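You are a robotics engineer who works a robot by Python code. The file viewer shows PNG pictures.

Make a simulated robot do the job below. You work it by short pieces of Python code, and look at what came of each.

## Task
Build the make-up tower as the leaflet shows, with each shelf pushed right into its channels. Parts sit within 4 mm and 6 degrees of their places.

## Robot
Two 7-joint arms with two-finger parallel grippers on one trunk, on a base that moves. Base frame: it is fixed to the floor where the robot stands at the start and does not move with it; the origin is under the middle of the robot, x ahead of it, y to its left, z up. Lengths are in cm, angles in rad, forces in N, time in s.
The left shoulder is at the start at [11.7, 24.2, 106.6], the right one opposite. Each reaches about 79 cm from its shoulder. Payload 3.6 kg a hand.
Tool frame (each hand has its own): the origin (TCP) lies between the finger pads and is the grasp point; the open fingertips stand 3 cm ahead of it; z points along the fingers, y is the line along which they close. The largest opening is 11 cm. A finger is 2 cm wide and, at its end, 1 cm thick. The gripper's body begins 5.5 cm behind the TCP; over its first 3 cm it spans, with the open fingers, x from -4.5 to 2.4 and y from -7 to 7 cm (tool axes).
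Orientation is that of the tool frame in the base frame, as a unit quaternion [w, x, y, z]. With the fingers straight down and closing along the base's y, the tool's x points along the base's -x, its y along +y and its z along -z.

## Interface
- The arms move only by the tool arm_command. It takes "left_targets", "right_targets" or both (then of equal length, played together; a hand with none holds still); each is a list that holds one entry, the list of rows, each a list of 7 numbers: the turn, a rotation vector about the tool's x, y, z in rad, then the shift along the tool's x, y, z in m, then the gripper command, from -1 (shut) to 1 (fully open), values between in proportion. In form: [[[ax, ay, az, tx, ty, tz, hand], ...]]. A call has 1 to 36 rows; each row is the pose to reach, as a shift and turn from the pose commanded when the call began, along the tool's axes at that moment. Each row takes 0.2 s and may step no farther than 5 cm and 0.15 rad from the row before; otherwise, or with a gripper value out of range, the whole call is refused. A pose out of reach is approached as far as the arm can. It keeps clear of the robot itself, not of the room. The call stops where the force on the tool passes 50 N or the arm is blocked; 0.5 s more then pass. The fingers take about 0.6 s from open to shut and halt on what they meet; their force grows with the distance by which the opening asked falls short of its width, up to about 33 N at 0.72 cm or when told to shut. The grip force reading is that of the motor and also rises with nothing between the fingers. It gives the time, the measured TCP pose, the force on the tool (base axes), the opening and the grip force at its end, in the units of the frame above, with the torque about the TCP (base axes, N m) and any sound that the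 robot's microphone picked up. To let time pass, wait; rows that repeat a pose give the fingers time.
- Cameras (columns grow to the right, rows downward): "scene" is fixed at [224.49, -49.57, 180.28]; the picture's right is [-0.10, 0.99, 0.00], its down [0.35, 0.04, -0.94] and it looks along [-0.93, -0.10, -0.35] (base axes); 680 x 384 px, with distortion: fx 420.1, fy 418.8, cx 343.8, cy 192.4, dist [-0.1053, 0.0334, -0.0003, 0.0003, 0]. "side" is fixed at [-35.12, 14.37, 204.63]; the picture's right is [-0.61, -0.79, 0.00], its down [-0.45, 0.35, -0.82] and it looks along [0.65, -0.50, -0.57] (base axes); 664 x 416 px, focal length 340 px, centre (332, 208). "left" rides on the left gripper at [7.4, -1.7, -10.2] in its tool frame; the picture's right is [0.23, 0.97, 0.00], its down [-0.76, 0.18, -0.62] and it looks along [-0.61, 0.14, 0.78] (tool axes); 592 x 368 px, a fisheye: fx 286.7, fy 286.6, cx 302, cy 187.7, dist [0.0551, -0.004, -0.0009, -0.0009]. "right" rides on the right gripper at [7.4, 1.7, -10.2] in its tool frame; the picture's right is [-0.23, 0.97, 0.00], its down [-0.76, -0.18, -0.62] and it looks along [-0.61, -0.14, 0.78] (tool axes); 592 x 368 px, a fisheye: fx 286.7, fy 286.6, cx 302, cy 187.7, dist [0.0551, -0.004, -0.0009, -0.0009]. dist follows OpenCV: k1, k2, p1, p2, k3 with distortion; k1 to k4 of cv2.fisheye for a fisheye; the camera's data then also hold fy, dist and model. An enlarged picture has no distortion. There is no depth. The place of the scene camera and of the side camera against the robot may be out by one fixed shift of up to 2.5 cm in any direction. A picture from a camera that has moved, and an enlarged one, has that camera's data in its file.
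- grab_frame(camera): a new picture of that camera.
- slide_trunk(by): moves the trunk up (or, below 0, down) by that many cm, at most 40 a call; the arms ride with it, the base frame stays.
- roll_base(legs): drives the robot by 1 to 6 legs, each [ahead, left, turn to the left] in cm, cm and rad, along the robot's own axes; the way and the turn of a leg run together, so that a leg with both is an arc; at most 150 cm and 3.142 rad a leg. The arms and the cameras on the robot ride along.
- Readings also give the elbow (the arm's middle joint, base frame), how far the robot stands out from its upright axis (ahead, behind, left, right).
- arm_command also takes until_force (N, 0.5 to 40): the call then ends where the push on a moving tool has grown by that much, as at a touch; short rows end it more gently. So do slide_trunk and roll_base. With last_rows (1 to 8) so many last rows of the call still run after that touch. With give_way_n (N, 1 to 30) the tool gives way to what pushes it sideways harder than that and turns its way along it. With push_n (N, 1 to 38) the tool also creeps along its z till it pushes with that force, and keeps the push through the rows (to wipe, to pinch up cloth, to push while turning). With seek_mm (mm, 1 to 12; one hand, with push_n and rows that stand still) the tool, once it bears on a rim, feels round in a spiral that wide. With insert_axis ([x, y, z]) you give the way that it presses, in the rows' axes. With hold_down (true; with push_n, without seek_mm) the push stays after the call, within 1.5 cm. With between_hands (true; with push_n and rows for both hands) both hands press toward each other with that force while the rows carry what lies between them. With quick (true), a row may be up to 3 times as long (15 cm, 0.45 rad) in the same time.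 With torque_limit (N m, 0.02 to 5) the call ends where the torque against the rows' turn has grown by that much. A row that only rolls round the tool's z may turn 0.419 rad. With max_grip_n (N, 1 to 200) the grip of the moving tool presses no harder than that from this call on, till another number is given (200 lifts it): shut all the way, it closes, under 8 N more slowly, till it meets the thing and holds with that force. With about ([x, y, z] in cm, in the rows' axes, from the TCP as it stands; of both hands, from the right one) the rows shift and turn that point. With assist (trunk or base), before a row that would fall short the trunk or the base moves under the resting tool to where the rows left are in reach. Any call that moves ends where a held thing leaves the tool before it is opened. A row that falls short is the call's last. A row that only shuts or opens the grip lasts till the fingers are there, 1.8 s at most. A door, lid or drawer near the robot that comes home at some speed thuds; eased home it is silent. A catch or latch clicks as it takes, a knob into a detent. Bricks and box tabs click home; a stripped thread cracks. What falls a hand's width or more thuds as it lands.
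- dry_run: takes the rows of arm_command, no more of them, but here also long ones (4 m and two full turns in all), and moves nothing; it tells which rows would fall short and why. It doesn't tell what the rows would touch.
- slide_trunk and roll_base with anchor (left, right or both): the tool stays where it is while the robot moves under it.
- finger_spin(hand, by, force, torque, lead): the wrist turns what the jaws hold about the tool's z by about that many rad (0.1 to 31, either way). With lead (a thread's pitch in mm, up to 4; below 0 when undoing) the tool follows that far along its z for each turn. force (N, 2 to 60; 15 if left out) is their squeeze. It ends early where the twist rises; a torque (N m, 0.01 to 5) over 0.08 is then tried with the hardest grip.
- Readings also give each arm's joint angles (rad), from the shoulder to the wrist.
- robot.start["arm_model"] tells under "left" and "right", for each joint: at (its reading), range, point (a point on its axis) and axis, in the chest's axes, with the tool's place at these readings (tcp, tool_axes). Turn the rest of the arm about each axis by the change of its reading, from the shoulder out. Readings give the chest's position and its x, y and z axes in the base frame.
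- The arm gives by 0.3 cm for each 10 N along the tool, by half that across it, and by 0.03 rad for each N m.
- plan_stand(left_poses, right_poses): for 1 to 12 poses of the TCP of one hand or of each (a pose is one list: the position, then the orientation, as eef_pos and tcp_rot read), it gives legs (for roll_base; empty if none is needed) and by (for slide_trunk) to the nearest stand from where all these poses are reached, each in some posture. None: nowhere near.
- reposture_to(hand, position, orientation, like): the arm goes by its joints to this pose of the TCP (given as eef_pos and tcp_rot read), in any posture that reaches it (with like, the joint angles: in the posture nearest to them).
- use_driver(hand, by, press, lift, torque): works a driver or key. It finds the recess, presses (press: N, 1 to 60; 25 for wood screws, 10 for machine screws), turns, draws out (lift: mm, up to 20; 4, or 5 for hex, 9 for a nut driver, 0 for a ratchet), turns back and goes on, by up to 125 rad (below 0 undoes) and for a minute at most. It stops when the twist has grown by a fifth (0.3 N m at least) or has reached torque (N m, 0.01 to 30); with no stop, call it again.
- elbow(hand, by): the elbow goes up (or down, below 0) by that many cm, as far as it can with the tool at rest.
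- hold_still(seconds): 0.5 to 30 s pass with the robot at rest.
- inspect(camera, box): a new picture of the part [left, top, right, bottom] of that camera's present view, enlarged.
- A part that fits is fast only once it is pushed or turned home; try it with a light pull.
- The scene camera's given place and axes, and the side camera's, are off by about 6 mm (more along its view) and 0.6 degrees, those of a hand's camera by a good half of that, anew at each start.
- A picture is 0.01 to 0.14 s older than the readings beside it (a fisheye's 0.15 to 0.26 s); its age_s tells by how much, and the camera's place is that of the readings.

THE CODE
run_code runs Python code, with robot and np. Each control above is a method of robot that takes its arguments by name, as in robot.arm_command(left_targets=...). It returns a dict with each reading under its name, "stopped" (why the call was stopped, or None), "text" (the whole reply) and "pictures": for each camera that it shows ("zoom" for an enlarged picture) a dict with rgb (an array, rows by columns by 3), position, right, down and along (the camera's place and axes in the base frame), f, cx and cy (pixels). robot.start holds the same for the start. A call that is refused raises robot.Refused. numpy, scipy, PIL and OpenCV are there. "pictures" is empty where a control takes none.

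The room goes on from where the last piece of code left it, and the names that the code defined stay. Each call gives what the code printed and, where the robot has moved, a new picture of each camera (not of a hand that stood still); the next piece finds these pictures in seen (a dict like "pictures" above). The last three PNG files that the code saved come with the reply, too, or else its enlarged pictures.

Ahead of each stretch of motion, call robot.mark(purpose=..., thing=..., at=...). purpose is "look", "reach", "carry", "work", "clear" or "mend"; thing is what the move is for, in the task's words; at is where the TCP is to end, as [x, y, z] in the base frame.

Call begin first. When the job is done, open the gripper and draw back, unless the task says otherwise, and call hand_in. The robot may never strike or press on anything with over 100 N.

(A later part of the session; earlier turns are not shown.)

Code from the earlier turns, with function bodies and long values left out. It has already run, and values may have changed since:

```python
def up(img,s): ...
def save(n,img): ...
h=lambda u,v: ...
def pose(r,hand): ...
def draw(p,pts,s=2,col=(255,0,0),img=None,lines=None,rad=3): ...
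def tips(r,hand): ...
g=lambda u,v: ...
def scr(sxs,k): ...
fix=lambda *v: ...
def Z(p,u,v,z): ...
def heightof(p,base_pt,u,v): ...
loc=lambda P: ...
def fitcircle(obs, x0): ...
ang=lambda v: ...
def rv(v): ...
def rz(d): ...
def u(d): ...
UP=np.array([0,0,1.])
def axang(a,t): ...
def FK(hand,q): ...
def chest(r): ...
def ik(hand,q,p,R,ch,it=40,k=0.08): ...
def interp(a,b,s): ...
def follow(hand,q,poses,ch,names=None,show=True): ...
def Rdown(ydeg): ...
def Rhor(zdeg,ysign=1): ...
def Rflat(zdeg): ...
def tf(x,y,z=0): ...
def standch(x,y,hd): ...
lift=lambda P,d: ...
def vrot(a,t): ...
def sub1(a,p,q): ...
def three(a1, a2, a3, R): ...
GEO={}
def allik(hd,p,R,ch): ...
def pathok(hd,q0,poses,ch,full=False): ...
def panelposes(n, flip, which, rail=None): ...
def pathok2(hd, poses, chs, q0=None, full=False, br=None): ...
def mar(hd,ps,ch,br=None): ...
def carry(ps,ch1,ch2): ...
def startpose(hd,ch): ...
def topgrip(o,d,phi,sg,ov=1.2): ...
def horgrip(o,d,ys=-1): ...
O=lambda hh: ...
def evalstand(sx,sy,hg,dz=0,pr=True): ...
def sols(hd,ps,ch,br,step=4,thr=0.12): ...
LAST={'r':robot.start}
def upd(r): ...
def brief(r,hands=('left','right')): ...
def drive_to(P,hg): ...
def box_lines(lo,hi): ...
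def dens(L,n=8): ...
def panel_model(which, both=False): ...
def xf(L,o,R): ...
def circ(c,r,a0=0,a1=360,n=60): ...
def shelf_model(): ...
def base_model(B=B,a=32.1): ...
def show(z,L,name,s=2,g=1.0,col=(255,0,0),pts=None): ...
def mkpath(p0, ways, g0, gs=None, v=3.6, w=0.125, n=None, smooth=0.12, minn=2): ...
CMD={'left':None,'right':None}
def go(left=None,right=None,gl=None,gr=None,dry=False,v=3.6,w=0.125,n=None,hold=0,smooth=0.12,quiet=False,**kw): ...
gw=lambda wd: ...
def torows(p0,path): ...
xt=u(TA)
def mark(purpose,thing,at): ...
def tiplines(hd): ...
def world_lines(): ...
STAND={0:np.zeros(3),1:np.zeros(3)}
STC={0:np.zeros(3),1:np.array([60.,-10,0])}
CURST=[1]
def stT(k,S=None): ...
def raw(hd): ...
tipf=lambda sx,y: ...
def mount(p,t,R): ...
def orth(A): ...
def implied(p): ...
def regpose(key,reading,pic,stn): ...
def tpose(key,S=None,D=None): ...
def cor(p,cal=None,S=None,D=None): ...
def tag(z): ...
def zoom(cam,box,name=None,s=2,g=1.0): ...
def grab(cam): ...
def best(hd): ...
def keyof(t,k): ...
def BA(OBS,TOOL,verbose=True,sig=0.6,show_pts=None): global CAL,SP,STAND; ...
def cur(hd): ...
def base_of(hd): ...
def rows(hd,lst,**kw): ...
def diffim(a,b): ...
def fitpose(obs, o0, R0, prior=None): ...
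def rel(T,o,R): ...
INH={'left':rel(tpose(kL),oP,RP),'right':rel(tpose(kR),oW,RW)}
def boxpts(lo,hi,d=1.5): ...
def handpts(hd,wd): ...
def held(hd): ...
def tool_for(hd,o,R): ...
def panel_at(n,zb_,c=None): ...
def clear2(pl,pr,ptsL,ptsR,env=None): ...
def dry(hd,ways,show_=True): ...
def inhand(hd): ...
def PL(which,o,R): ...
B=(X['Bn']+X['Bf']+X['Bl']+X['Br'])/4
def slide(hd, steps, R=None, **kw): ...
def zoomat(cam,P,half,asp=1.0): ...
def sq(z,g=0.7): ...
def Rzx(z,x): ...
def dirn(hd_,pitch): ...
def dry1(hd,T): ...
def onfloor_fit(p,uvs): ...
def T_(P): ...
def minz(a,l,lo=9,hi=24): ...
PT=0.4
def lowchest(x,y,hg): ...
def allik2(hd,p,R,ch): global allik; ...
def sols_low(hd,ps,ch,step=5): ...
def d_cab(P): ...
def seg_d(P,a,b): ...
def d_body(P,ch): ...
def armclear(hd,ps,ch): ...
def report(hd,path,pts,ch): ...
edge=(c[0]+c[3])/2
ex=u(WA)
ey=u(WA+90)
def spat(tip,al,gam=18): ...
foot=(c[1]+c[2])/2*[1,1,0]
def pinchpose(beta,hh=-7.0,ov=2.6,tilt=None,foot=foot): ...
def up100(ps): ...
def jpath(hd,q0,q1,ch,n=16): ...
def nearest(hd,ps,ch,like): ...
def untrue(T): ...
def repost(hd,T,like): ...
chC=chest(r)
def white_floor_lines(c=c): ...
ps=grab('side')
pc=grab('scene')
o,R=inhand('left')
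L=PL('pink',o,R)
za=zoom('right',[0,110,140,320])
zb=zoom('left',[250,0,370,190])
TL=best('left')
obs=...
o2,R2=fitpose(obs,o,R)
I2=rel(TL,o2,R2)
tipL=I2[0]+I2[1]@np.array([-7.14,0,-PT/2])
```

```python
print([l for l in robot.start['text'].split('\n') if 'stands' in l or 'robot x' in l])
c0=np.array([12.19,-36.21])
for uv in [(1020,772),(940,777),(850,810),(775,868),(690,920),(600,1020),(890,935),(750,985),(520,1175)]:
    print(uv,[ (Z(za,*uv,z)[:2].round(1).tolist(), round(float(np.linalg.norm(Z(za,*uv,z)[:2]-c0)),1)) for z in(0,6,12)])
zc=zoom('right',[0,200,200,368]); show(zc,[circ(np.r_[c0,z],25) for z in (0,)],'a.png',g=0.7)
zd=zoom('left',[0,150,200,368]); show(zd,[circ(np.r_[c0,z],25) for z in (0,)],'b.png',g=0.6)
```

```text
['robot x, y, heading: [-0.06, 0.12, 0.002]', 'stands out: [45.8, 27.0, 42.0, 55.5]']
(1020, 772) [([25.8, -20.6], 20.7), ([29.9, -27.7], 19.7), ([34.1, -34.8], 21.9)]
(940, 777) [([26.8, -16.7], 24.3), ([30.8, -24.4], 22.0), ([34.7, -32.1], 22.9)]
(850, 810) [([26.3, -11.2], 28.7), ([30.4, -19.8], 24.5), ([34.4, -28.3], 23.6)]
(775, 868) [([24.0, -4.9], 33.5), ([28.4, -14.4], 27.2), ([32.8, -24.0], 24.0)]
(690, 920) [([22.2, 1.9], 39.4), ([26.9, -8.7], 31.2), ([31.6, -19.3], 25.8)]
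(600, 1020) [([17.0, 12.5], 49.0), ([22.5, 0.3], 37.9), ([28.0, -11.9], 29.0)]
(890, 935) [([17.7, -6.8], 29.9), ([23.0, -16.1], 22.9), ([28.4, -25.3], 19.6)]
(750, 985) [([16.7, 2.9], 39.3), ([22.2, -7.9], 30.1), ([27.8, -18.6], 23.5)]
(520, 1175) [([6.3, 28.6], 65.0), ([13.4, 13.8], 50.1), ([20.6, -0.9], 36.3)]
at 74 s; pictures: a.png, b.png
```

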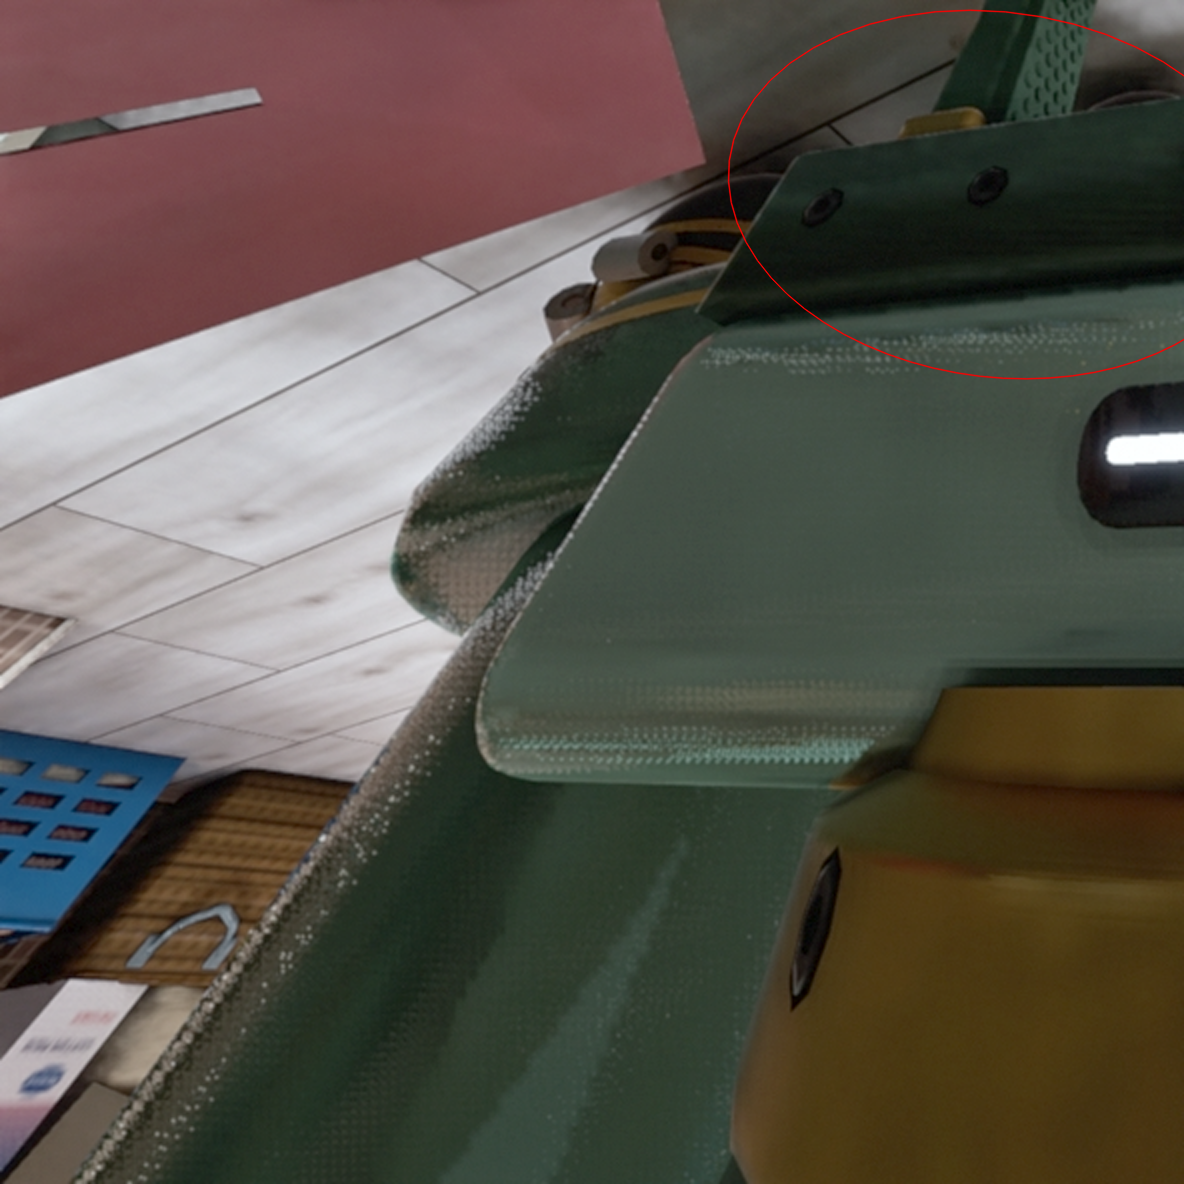

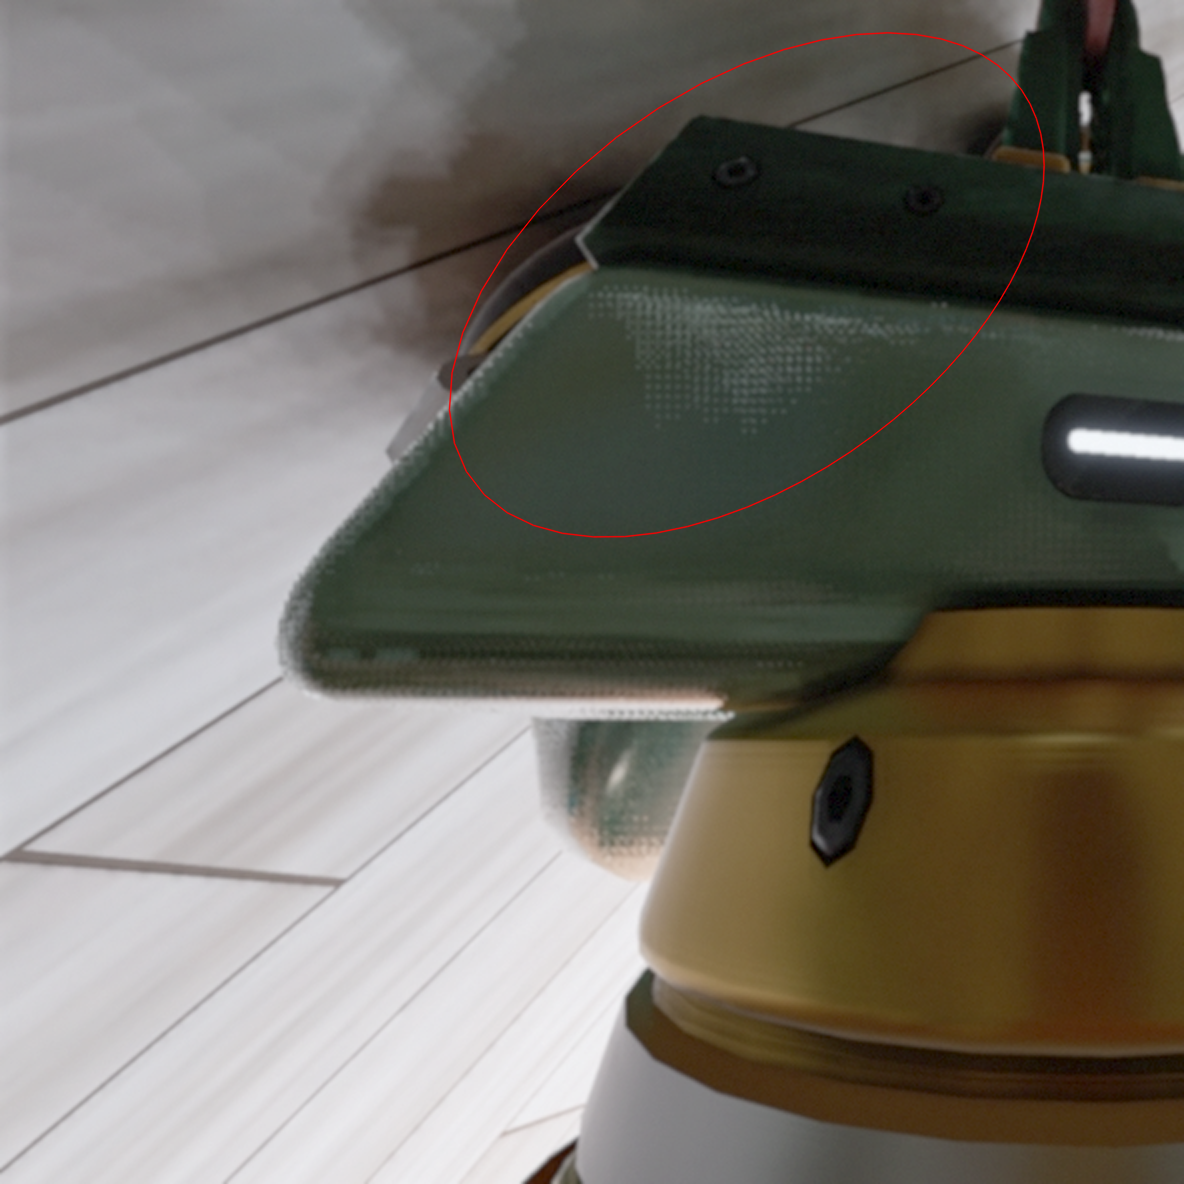

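```python
chN=chest(LAST['r']); rx,ry,rh=LAST['r']['robot x, y, heading']
def chmove(dx,dy,dth):
    Rz=rz(dth); c=np.array([rx,ry,0]); d=rz(np.degrees(rh))@np.array([dx,dy,0]); return (c+d+Rz@(chN[0]-c),Rz@chN[1]),c+d
def reach(hd,T,ch):
    A,P,at,lim,tt,dd,T0,tcp=GEO[hd]; W=T[0]+T[1]@T0.T@(P[5]-tcp); return np.linalg.norm(W-(ch[0]+ch[1]@P[1])),W
CORN={k:INH['left'][0]+INH['left'][1]@np.array(l) for k,l in dict(far=(-7.14,18.95,-.2),near=(7.14,0,-.2)).items()}
def arc(beta,s=13.2,hh=1.2): return foot+ex*hh+(ey*np.cos(np.radians(beta))+UP*np.sin(np.radians(beta)))*s
print('foot',foot,'edge',edge)
for mv in [(0,0,0),(-3,0,0),(-3,0,5),(-3,1,8),(-3,2,3)]:
    ch,c=chmove(*mv); print('stand',mv)
    for nm,tip,al,gm in[('a',edge*[1,1,0]+ex*1.2+ey*2+UP*.3,46,18),('b',edge*[1,1,0]+ex*1.2-ey*1.1+UP*.3,46,18),('c',arc(30),38,16),('d',arc(50),32,14),('e',arc(68),28,12)]:
        T=spat(tip,al,gm); r_,W=reach('left',T,ch); nr=T[0]+T[1]@CORN['near']; fr=T[0]+T[1]@CORN['far']
        print('  ',nm,round(r_,1),W.round(1),'near',round(np.linalg.norm((nr-c)[:2]),1),nr.round(1),'far xt',round((fr-B)@xt,1),'wr xt',round((W-B)@xt,1))
    print('   pinch',[ (b,round(reach('right',pinchpose(b,-7.5),ch)[0],1)) for b in (62,68,72,80)])
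```

```text
foot [ 49.48 -59.55   0.  ] edge [ 50.54 -45.33   2.  ]
stand (0, 0, 0)
   a 59.6 [ 40.  -15.1  28.7] near 26.5 [ 38.5 -39.5   3.1] far xt -23.2 wr xt -36.0
   b 59.7 [ 39.8 -18.2  28.7] near 26.8 [ 38.2 -42.6   3.1] far xt -24.3 wr xt -37.1
   c 57.3 [ 41.3 -16.   31.2] near 27.1 [ 38.3 -43.6   9.3] far xt -23.8 wr xt -35.0
   d 57.2 [ 42.7 -16.3  31.5] near 27.8 [ 38.3 -45.9  12.7] far xt -23.9 wr xt -33.8
   e 57.7 [ 44.  -18.2  31.4] near 29.0 [ 38.3 -48.9  14.7] far xt -24.4 wr xt -33.1
   pinch [(62, np.float64(62.3)), (68, np.float64(60.0)), (72, np.float64(58.7)), (80, np.float64(56.7))]
stand (-3, 0, 0)
   a 60.0 [ 40.  -15.1  28.7] near 29.5 [ 38.5 -39.5   3.1] far xt -23.2 wr xt -36.0
   b 60.1 [ 39.8 -18.2  28.7] near 29.8 [ 38.2 -42.6   3.1] far xt -24.3 wr xt -37.1
   c 57.8 [ 41.3 -16.   31.2] near 30.1 [ 38.3 -43.6   9.3] far xt -23.8 wr xt -35.0
   d 57.7 [ 42.7 -16.3  31.5] near 30.7 [ 38.3 -45.9  12.7] far xt -23.9 wr xt -33.8
   e 58.3 [ 44.  -18.2  31.4] near 31.8 [ 38.3 -48.9  14.7] far xt -24.4 wr xt -33.1
   pinch [(62, np.float64(63.0)), (68, np.float64(60.7)), (72, np.float64(59.3)), (80, np.float64(57.4))]
stand (-3, 0, 5)
   a 60.4 [ 40.  -15.1  28.7] near 29.5 [ 38.5 -39.5   3.1] far xt -23.2 wr xt -36.0
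   b 60.6 [ 39.8 -18.2  28.7] near 29.8 [ 38.2 -42.6   3.1] far xt -24.3 wr xt -37.1
   c 58.3 [ 41.3 -16.   31.2] near 30.1 [ 38.3 -43.6   9.3] far xt -23.8 wr xt -35.0
   d 58.3 [ 42.7 -16.3  31.5] near 30.7 [ 38.3 -45.9  12.7] far xt -23.9 wr xt -33.8
   e 59.0 [ 44.  -18.2  31.4] near 31.8 [ 38.3 -48.9  14.7] far xt -24.4 wr xt -33.1
   pinch [(62, np.float64(62.0)), (68, np.float64(59.7)), (72, np.float64(58.5)), (80, np.float64(56.6))]
stand (-3, 1, 8)
   a 60.8 [ 40.  -15.1  28.7] near 29.5 [ 38.5 -39.5   3.1] far xt -23.2 wr xt -36.0
   b 61.1 [ 39.8 -18.2  28.7] near 29.9 [ 38.2 -42.6   3.1] far xt -24.3 wr xt -37.1
   c 58.8 [ 41.3 -16.   31.2] near 30.3 [ 38.3 -43.6   9.3] far xt -23.8 wr xt -35.0
   d 58.8 [ 42.7 -16.3  31.5] near 31.0 [ 38.3 -45.9  12.7] far xt -23.9 wr xt -33.8
   e 59.5 [ 44.  -18.2  31.4] near 32.1 [ 38.3 -48.9  14.7] far xt -24.4 wr xt -33.1
   pinch [(62, np.float64(61.2)), (68, np.float64(59.0)), (72, np.float64(57.8)), (80, np.float64(56.1))]
stand (-3, 2, 3)
   a 60.3 [ 40.  -15.1  28.7] near 29.6 [ 38.5 -39.5   3.1] far xt -23.2 wr xt -36.0
   b 60.6 [ 39.8 -18.2  28.7] near 30.1 [ 38.2 -42.6   3.1] far xt -24.3 wr xt -37.1
   c 58.2 [ 41.3 -16.   31.2] near 30.5 [ 38.3 -43.6   9.3] far xt -23.8 wr xt -35.0
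   d 58.2 [ 42.7 -16.3  31.5] near 31.3 [ 38.3 -45.9  12.7] far xt -23.9 wr xt -33.8
   e 58.9 [ 44.  -18.2  31.4] near 32.5 [ 38.3 -48.9  14.7] far xt -24.4 wr xt -33.1
   pinch [(62, np.float64(61.8)), (68, np.float64(59.6)), (72, np.float64(58.4)), (80, np.float64(56.6))]
at 74 s; pictures: none, as the robot has not moved
```

```python
mark('mend','white panel',best('left')[0]-2.5*u(np.degrees(rh)))
r=upd(robot.roll_base(legs=[[-2.5,0,0]])); brief(r); print(r['robot x, y, heading'],r['chest position'])
CURST[0]=4; STAND[4]=STAND[3].copy(); STC[4]=STC[3].copy()
for k in CMD: CMD[k]=None
chD=chest(LAST['r'])
Ta=spat(edge*[1,1,0]+ex*1.4+ey*1.8+UP*1.0,47,19)
Tb=spat(edge*[1,1,0]+ex*1.4-ey*1.0+UP*.3,47,19)
print(reach('left',Ta,chD),reach('left',Tb,chD))
dry('left',[Ta,Tb])
```

```text
t 75.0 stopped: None
left [44.1, -26.98, 30.19] F [-0.4, 0.4, -1.2] T [0.12, 0.06, 0.01] w 0.48 g 33.2 q [0.485, 0.747, -1.244, 1.616, -0.295, -0.077, -1.293] el [32.07, 5.76, 62.94]
right [44.67, -65.92, 27.69] F [-0.1, -1.0, -0.4] T [0.01, 0.01, -0.04] w 7.01 g 0.0 q [0.571, 0.81, -1.187, 1.716, 0.435, -1.164, -1.599] el [28.44, -82.5, 64.52]
[9.6, -35.67, -0.071] [27.97, -37.32, 88.98]
(np.float64(58.946641122564614), array([ 39.46, -15.98,  29.68])) (np.float64(59.80096320977797), array([ 39.25, -18.77,  28.98]))
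2 3 left every row is in reach
at 75 s; pictures: scene, right, left, side
```

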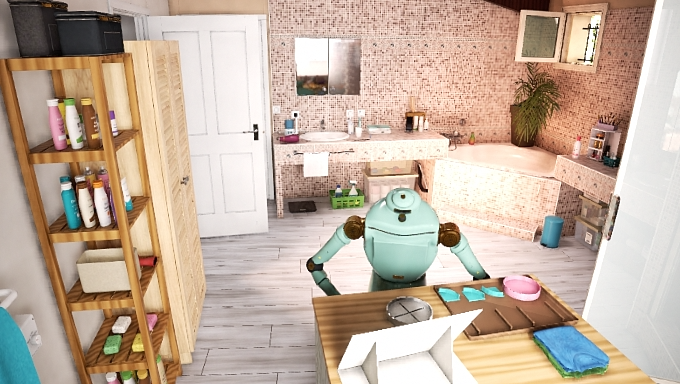

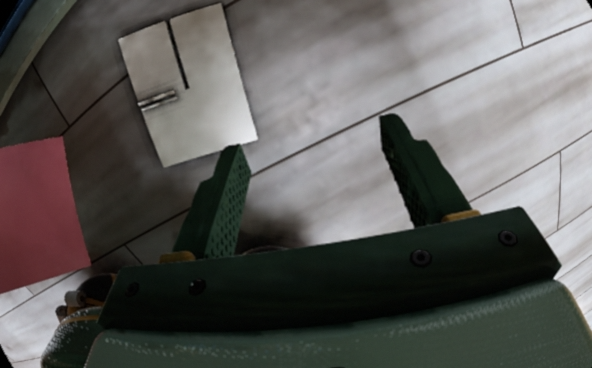

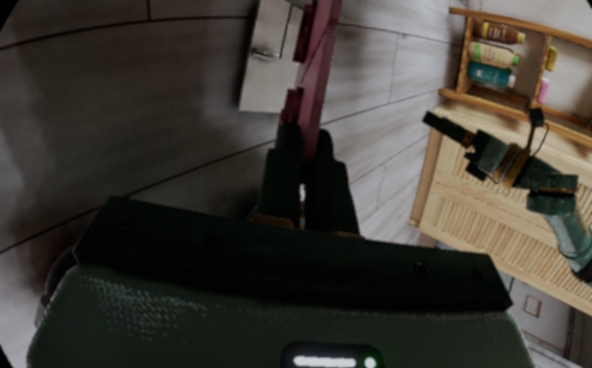

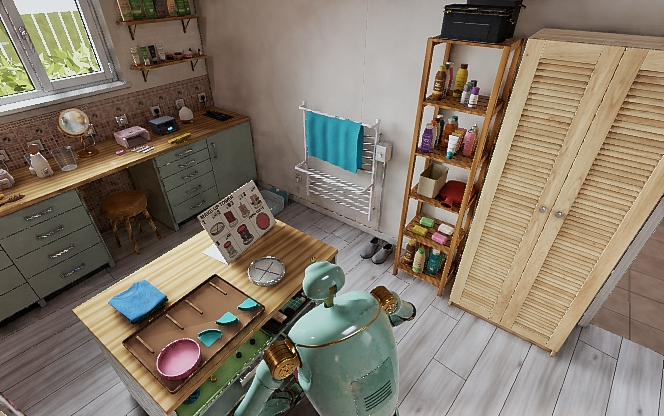

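```python
mark('mend','white panel',Ta[0])
r=go(left=[Ta],v=2.5)
pl=grab('left'); pr=grab('right'); o,R=inhand('left'); L=PL('pink',o,R)+white_floor_lines()
za=zoomat('right',edge,60); show(za,L,'a.png',g=0.8)
zb=zoomat('left',edge,60); show(zb,L,'b.png',g=0.6); show(zb,[],'c.png',g=0.6)
print(best('left')[0]+best('left')[1]@tipL)
```

```text
left err [ 0.22 -0.04 -0.06] rot deg [0.18 0.19 0.03]
t 77.8 stopped: None
left [45.02, -28.65, 16.47] F [0.0, -0.9, -2.2] T [0.08, 0.03, -0.01] w 0.48 g 33.6 q [0.52, 0.223, -0.995, 0.637, -0.508, 0.463, -1.655] el [32.62, -8.88, 56.77]
  > left joints allow a turn about the tool's z of: [1.571, -5.411]
[ 52.25 -43.63   0.87]
at 78 s; pictures: scene, left, side, a.png, b.png, c.png
```

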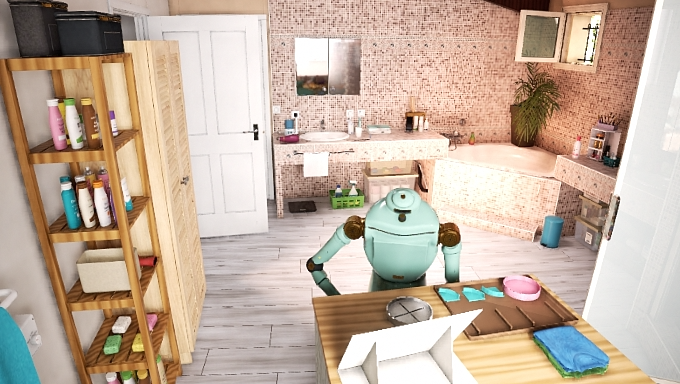

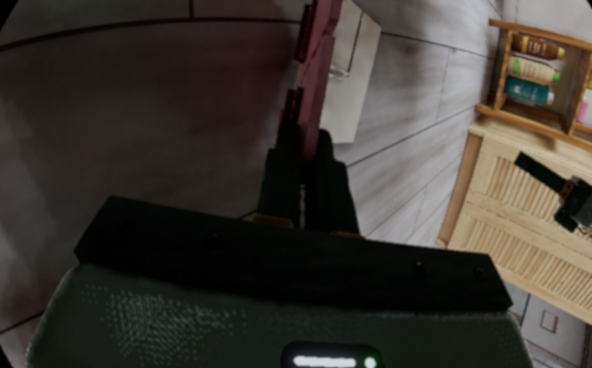

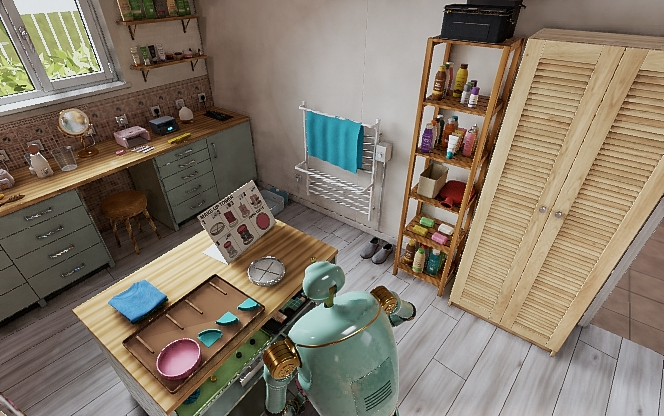

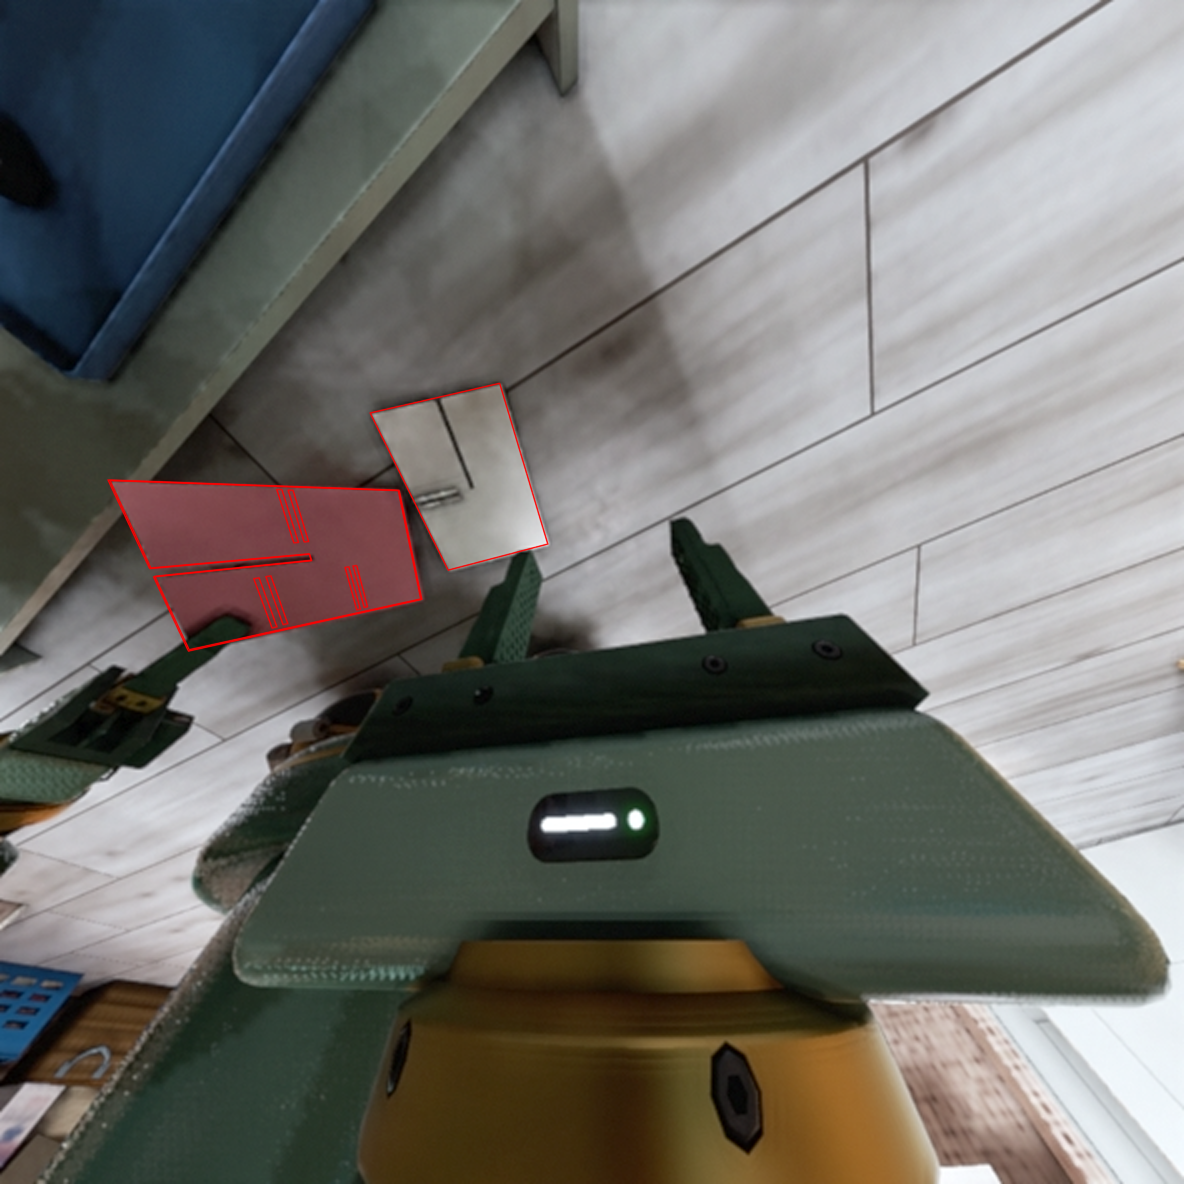

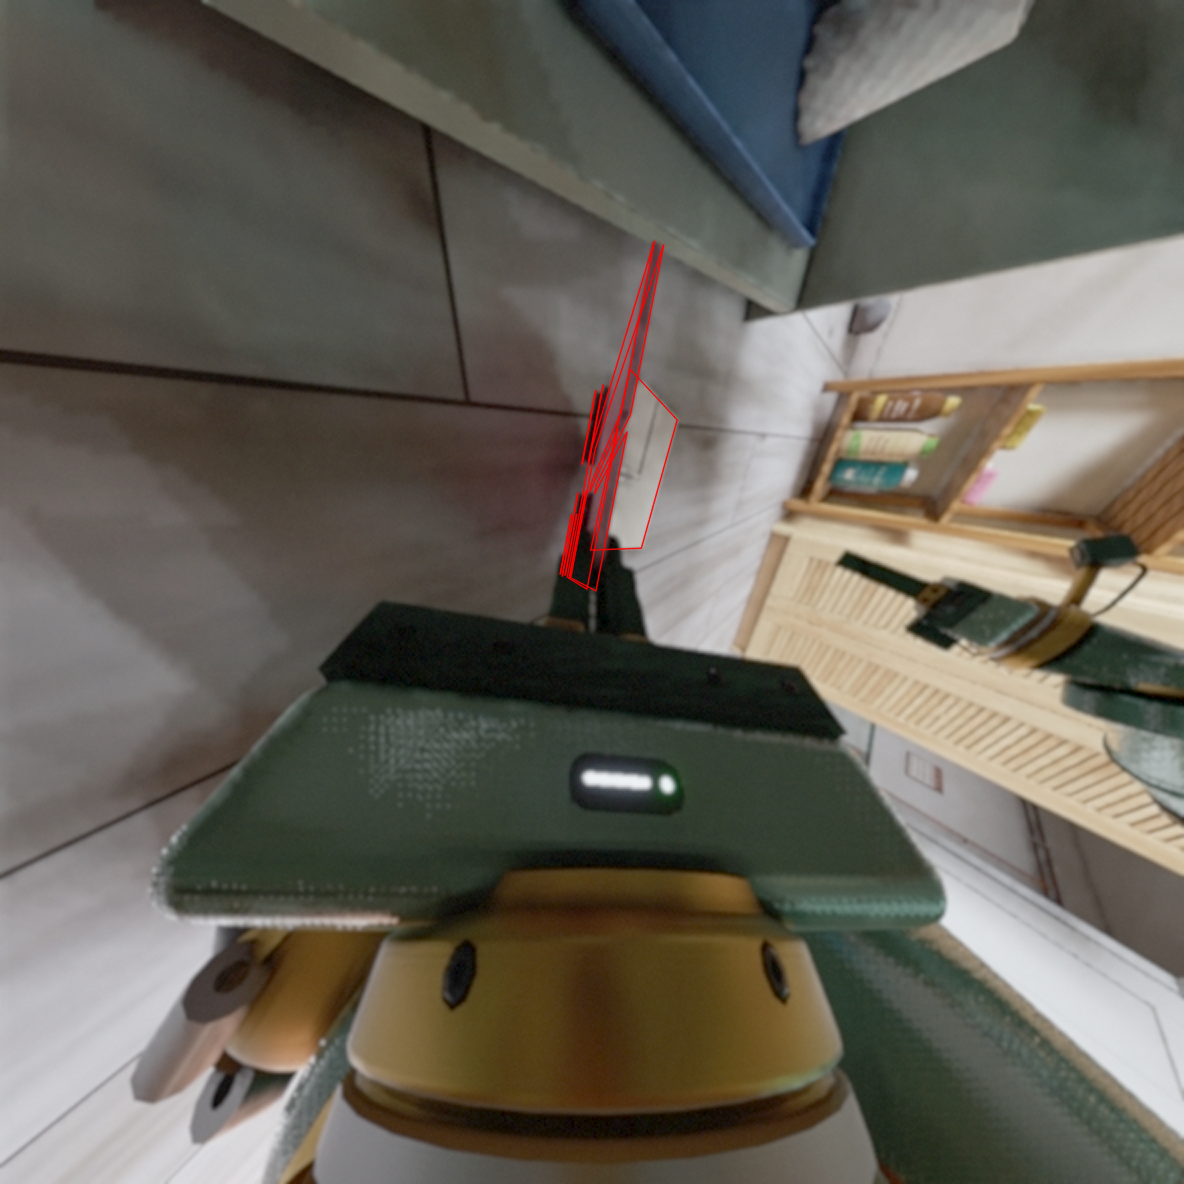

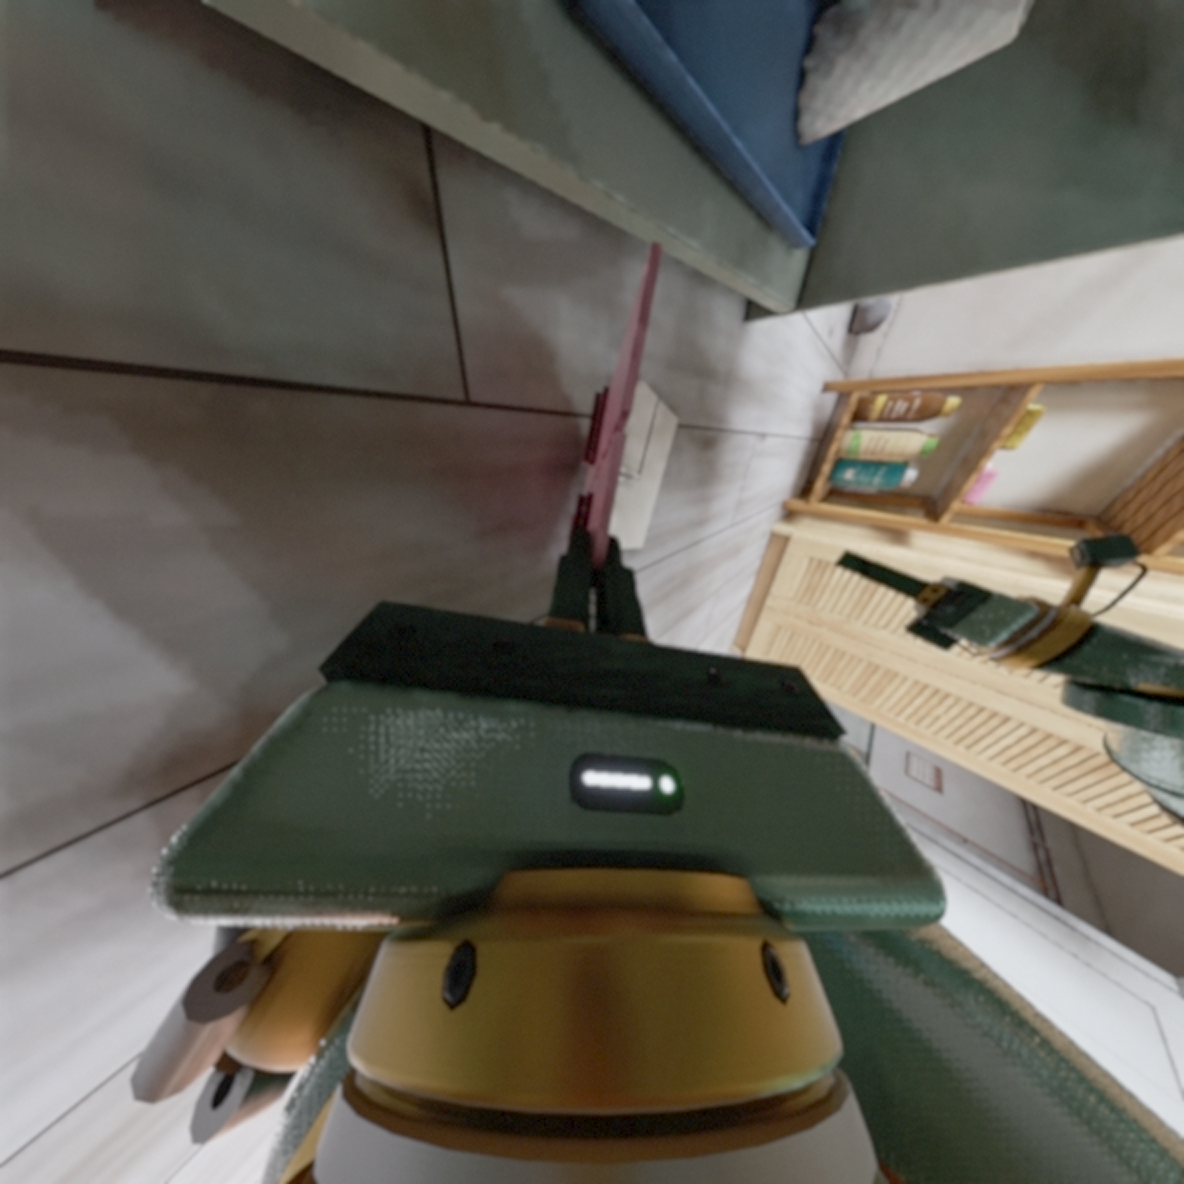

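```python
za=zoomat('right',edge,6); show(za,L,'a.png',g=0.8)
zb=zoomat('left',edge,8); show(zb,L,'b.png',g=0.6)
```

```text
at 78 s; pictures: a.png, b.png
```

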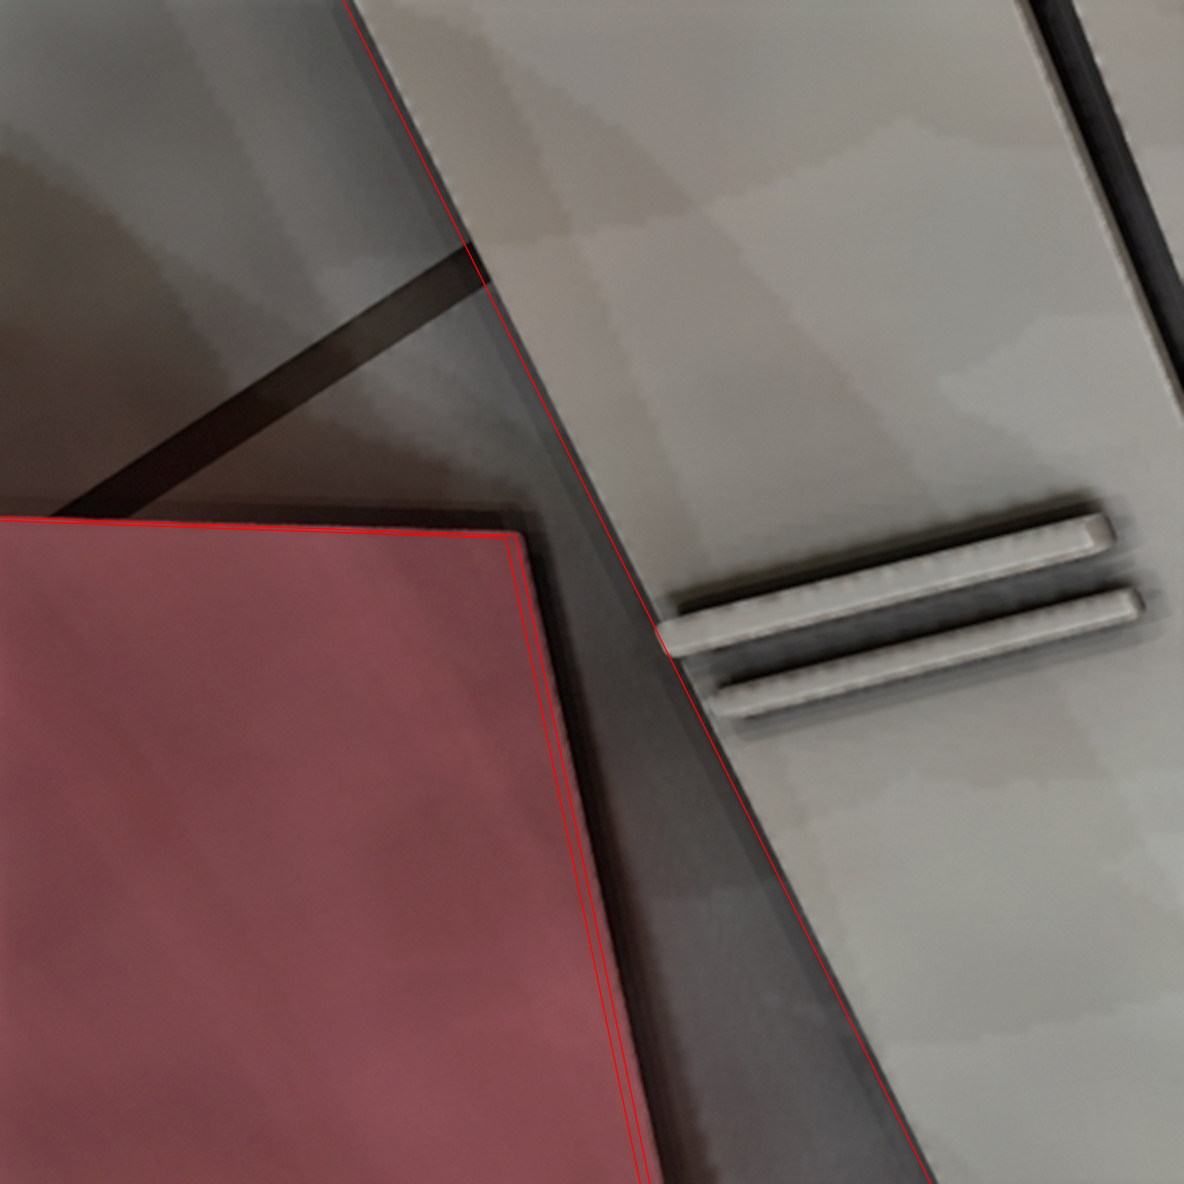

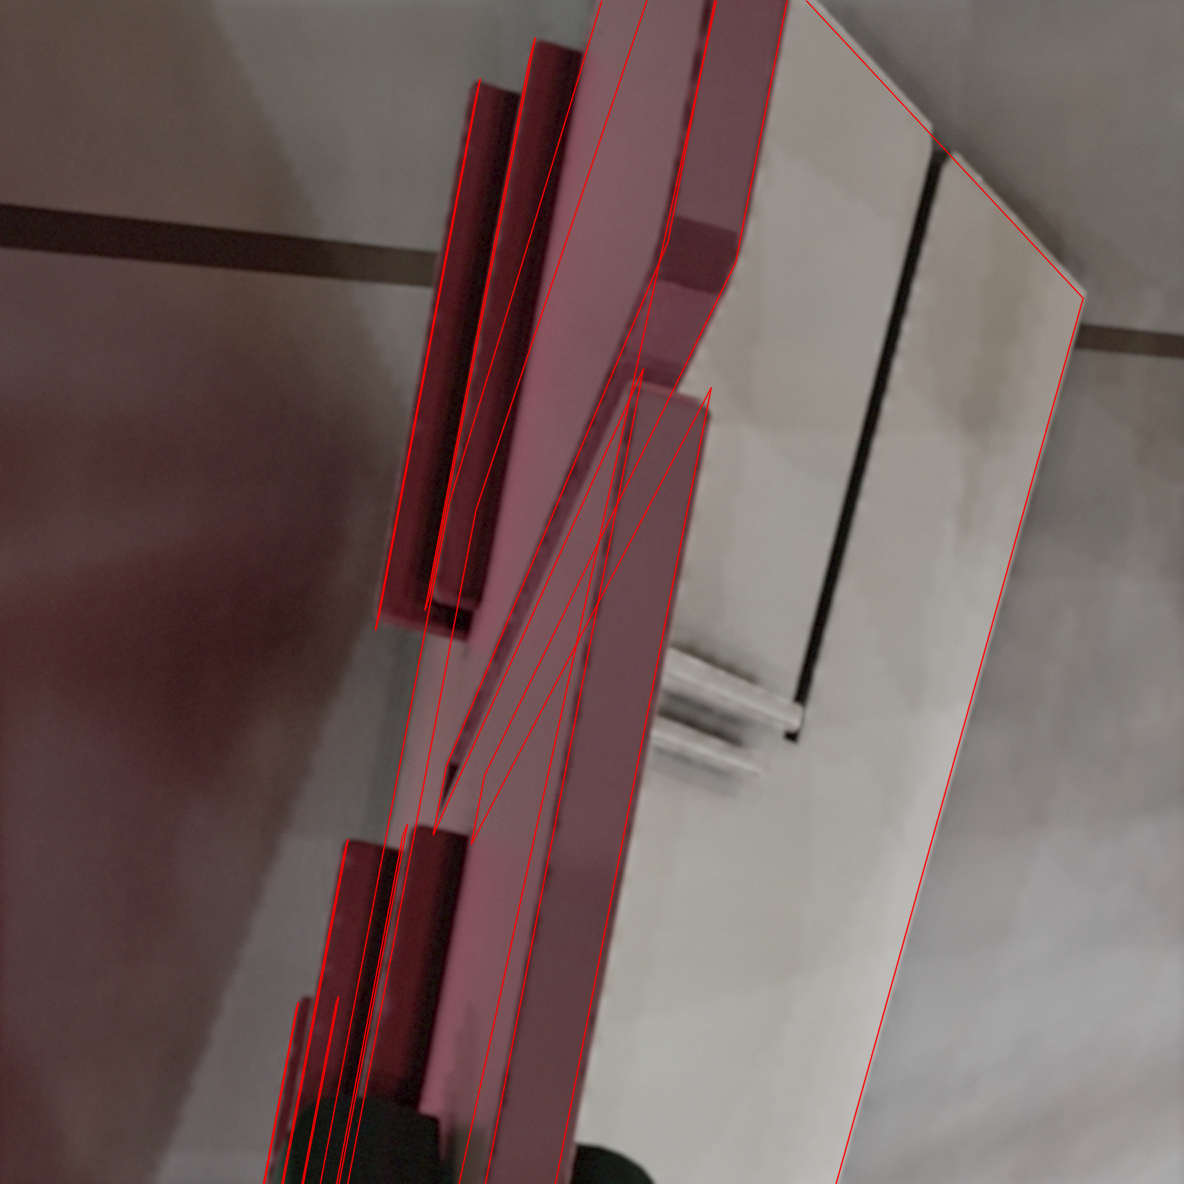

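```python
def e2(a): return ey*np.cos(np.radians(a))+UP*np.sin(np.radians(a))
def liftpose(beta,al,gam,d,hh=1.4,ft=None):
    ft=foot if ft is None else ft
    top=ft+ex*hh+(14.28*e2(beta)-d*e2(al) if beta<al else (14.28-d)*e2(beta))
    return spat(top-0.2*e2(al+90),al,gam)
E0=edge*[1,1,0]+ex*1.4
W1=[spat(E0+ey*0.7+UP*.33,47,19),spat(E0-ey*1.15+UP*.33,47,19),liftpose(10,45.5,19,1.85),liftpose(16,42.5,18.5,1.95),liftpose(23,39,18,2.05),liftpose(30,36.5,17,2.15)]
for T in W1: print(T[0]+T[1]@tipL, round(reach('left',T,chD)[0],1))
path=[]; a=best('left')
for T,k in zip(W1,(3,4,2,3,3,4)):
    path+=[(*interp(a,T,i/k),-1) for i in range(1,k+1)]; a=T
rw=torows(best('left'),path); print(robot.dry_run(left_targets=[rw])['text'])
mark('mend','white panel',W1[-1][0])
r=rows('left',rw); brief(r,('left',))
o,R=inhand('left'); L=PL('pink',o,R)
def white_at(beta,ft=None):
    ft=foot if ft is None else ft
    # model frame: normal = two-channel face (underside), h toward the robot, ribbed half is w<0
    return ft+ex*9.47+7.14*e2(beta), np.c_[-e2(beta),-ex,-e2(beta+90)]
ow,Rw=white_at(30); print(np.linalg.det(Rw))
za=zoomat('right',edge+UP*3-ey*4,16); show(za,L+PL('white',ow,Rw),'a.png',g=0.8)
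zb=zoomat('left',edge+UP*3-ey*4,14); show(zb,PL('white',ow,Rw),'b.png',g=0.6)
```

```text
[ 51.99 -44.74   0.33] 59.7
[ 51.85 -46.59   0.33] 59.8
[ 51.84 -46.79   1.02] 59.8
[ 51.8  -47.27   2.47] 59.7
[ 51.75 -48.01   4.13] 59.8
[ 51.68 -48.93   5.7 ] 59.5
every row is in reach
t 82.1 stopped: None
left [45.27, -30.94, 18.5] F [-0.2, 0.2, -2.2] T [0.1, 0.03, 0.01] w 0.48 g 33.2 q [0.572, 0.188, -1.04, 0.534, -0.557, 0.721, -1.66] el [34.12, -10.38, 56.84]
  > left joints allow a turn about the tool's z of: [1.396, -5.061]
0.9999999999999999
at 82 s; pictures: scene, left, side, a.png, b.png
```

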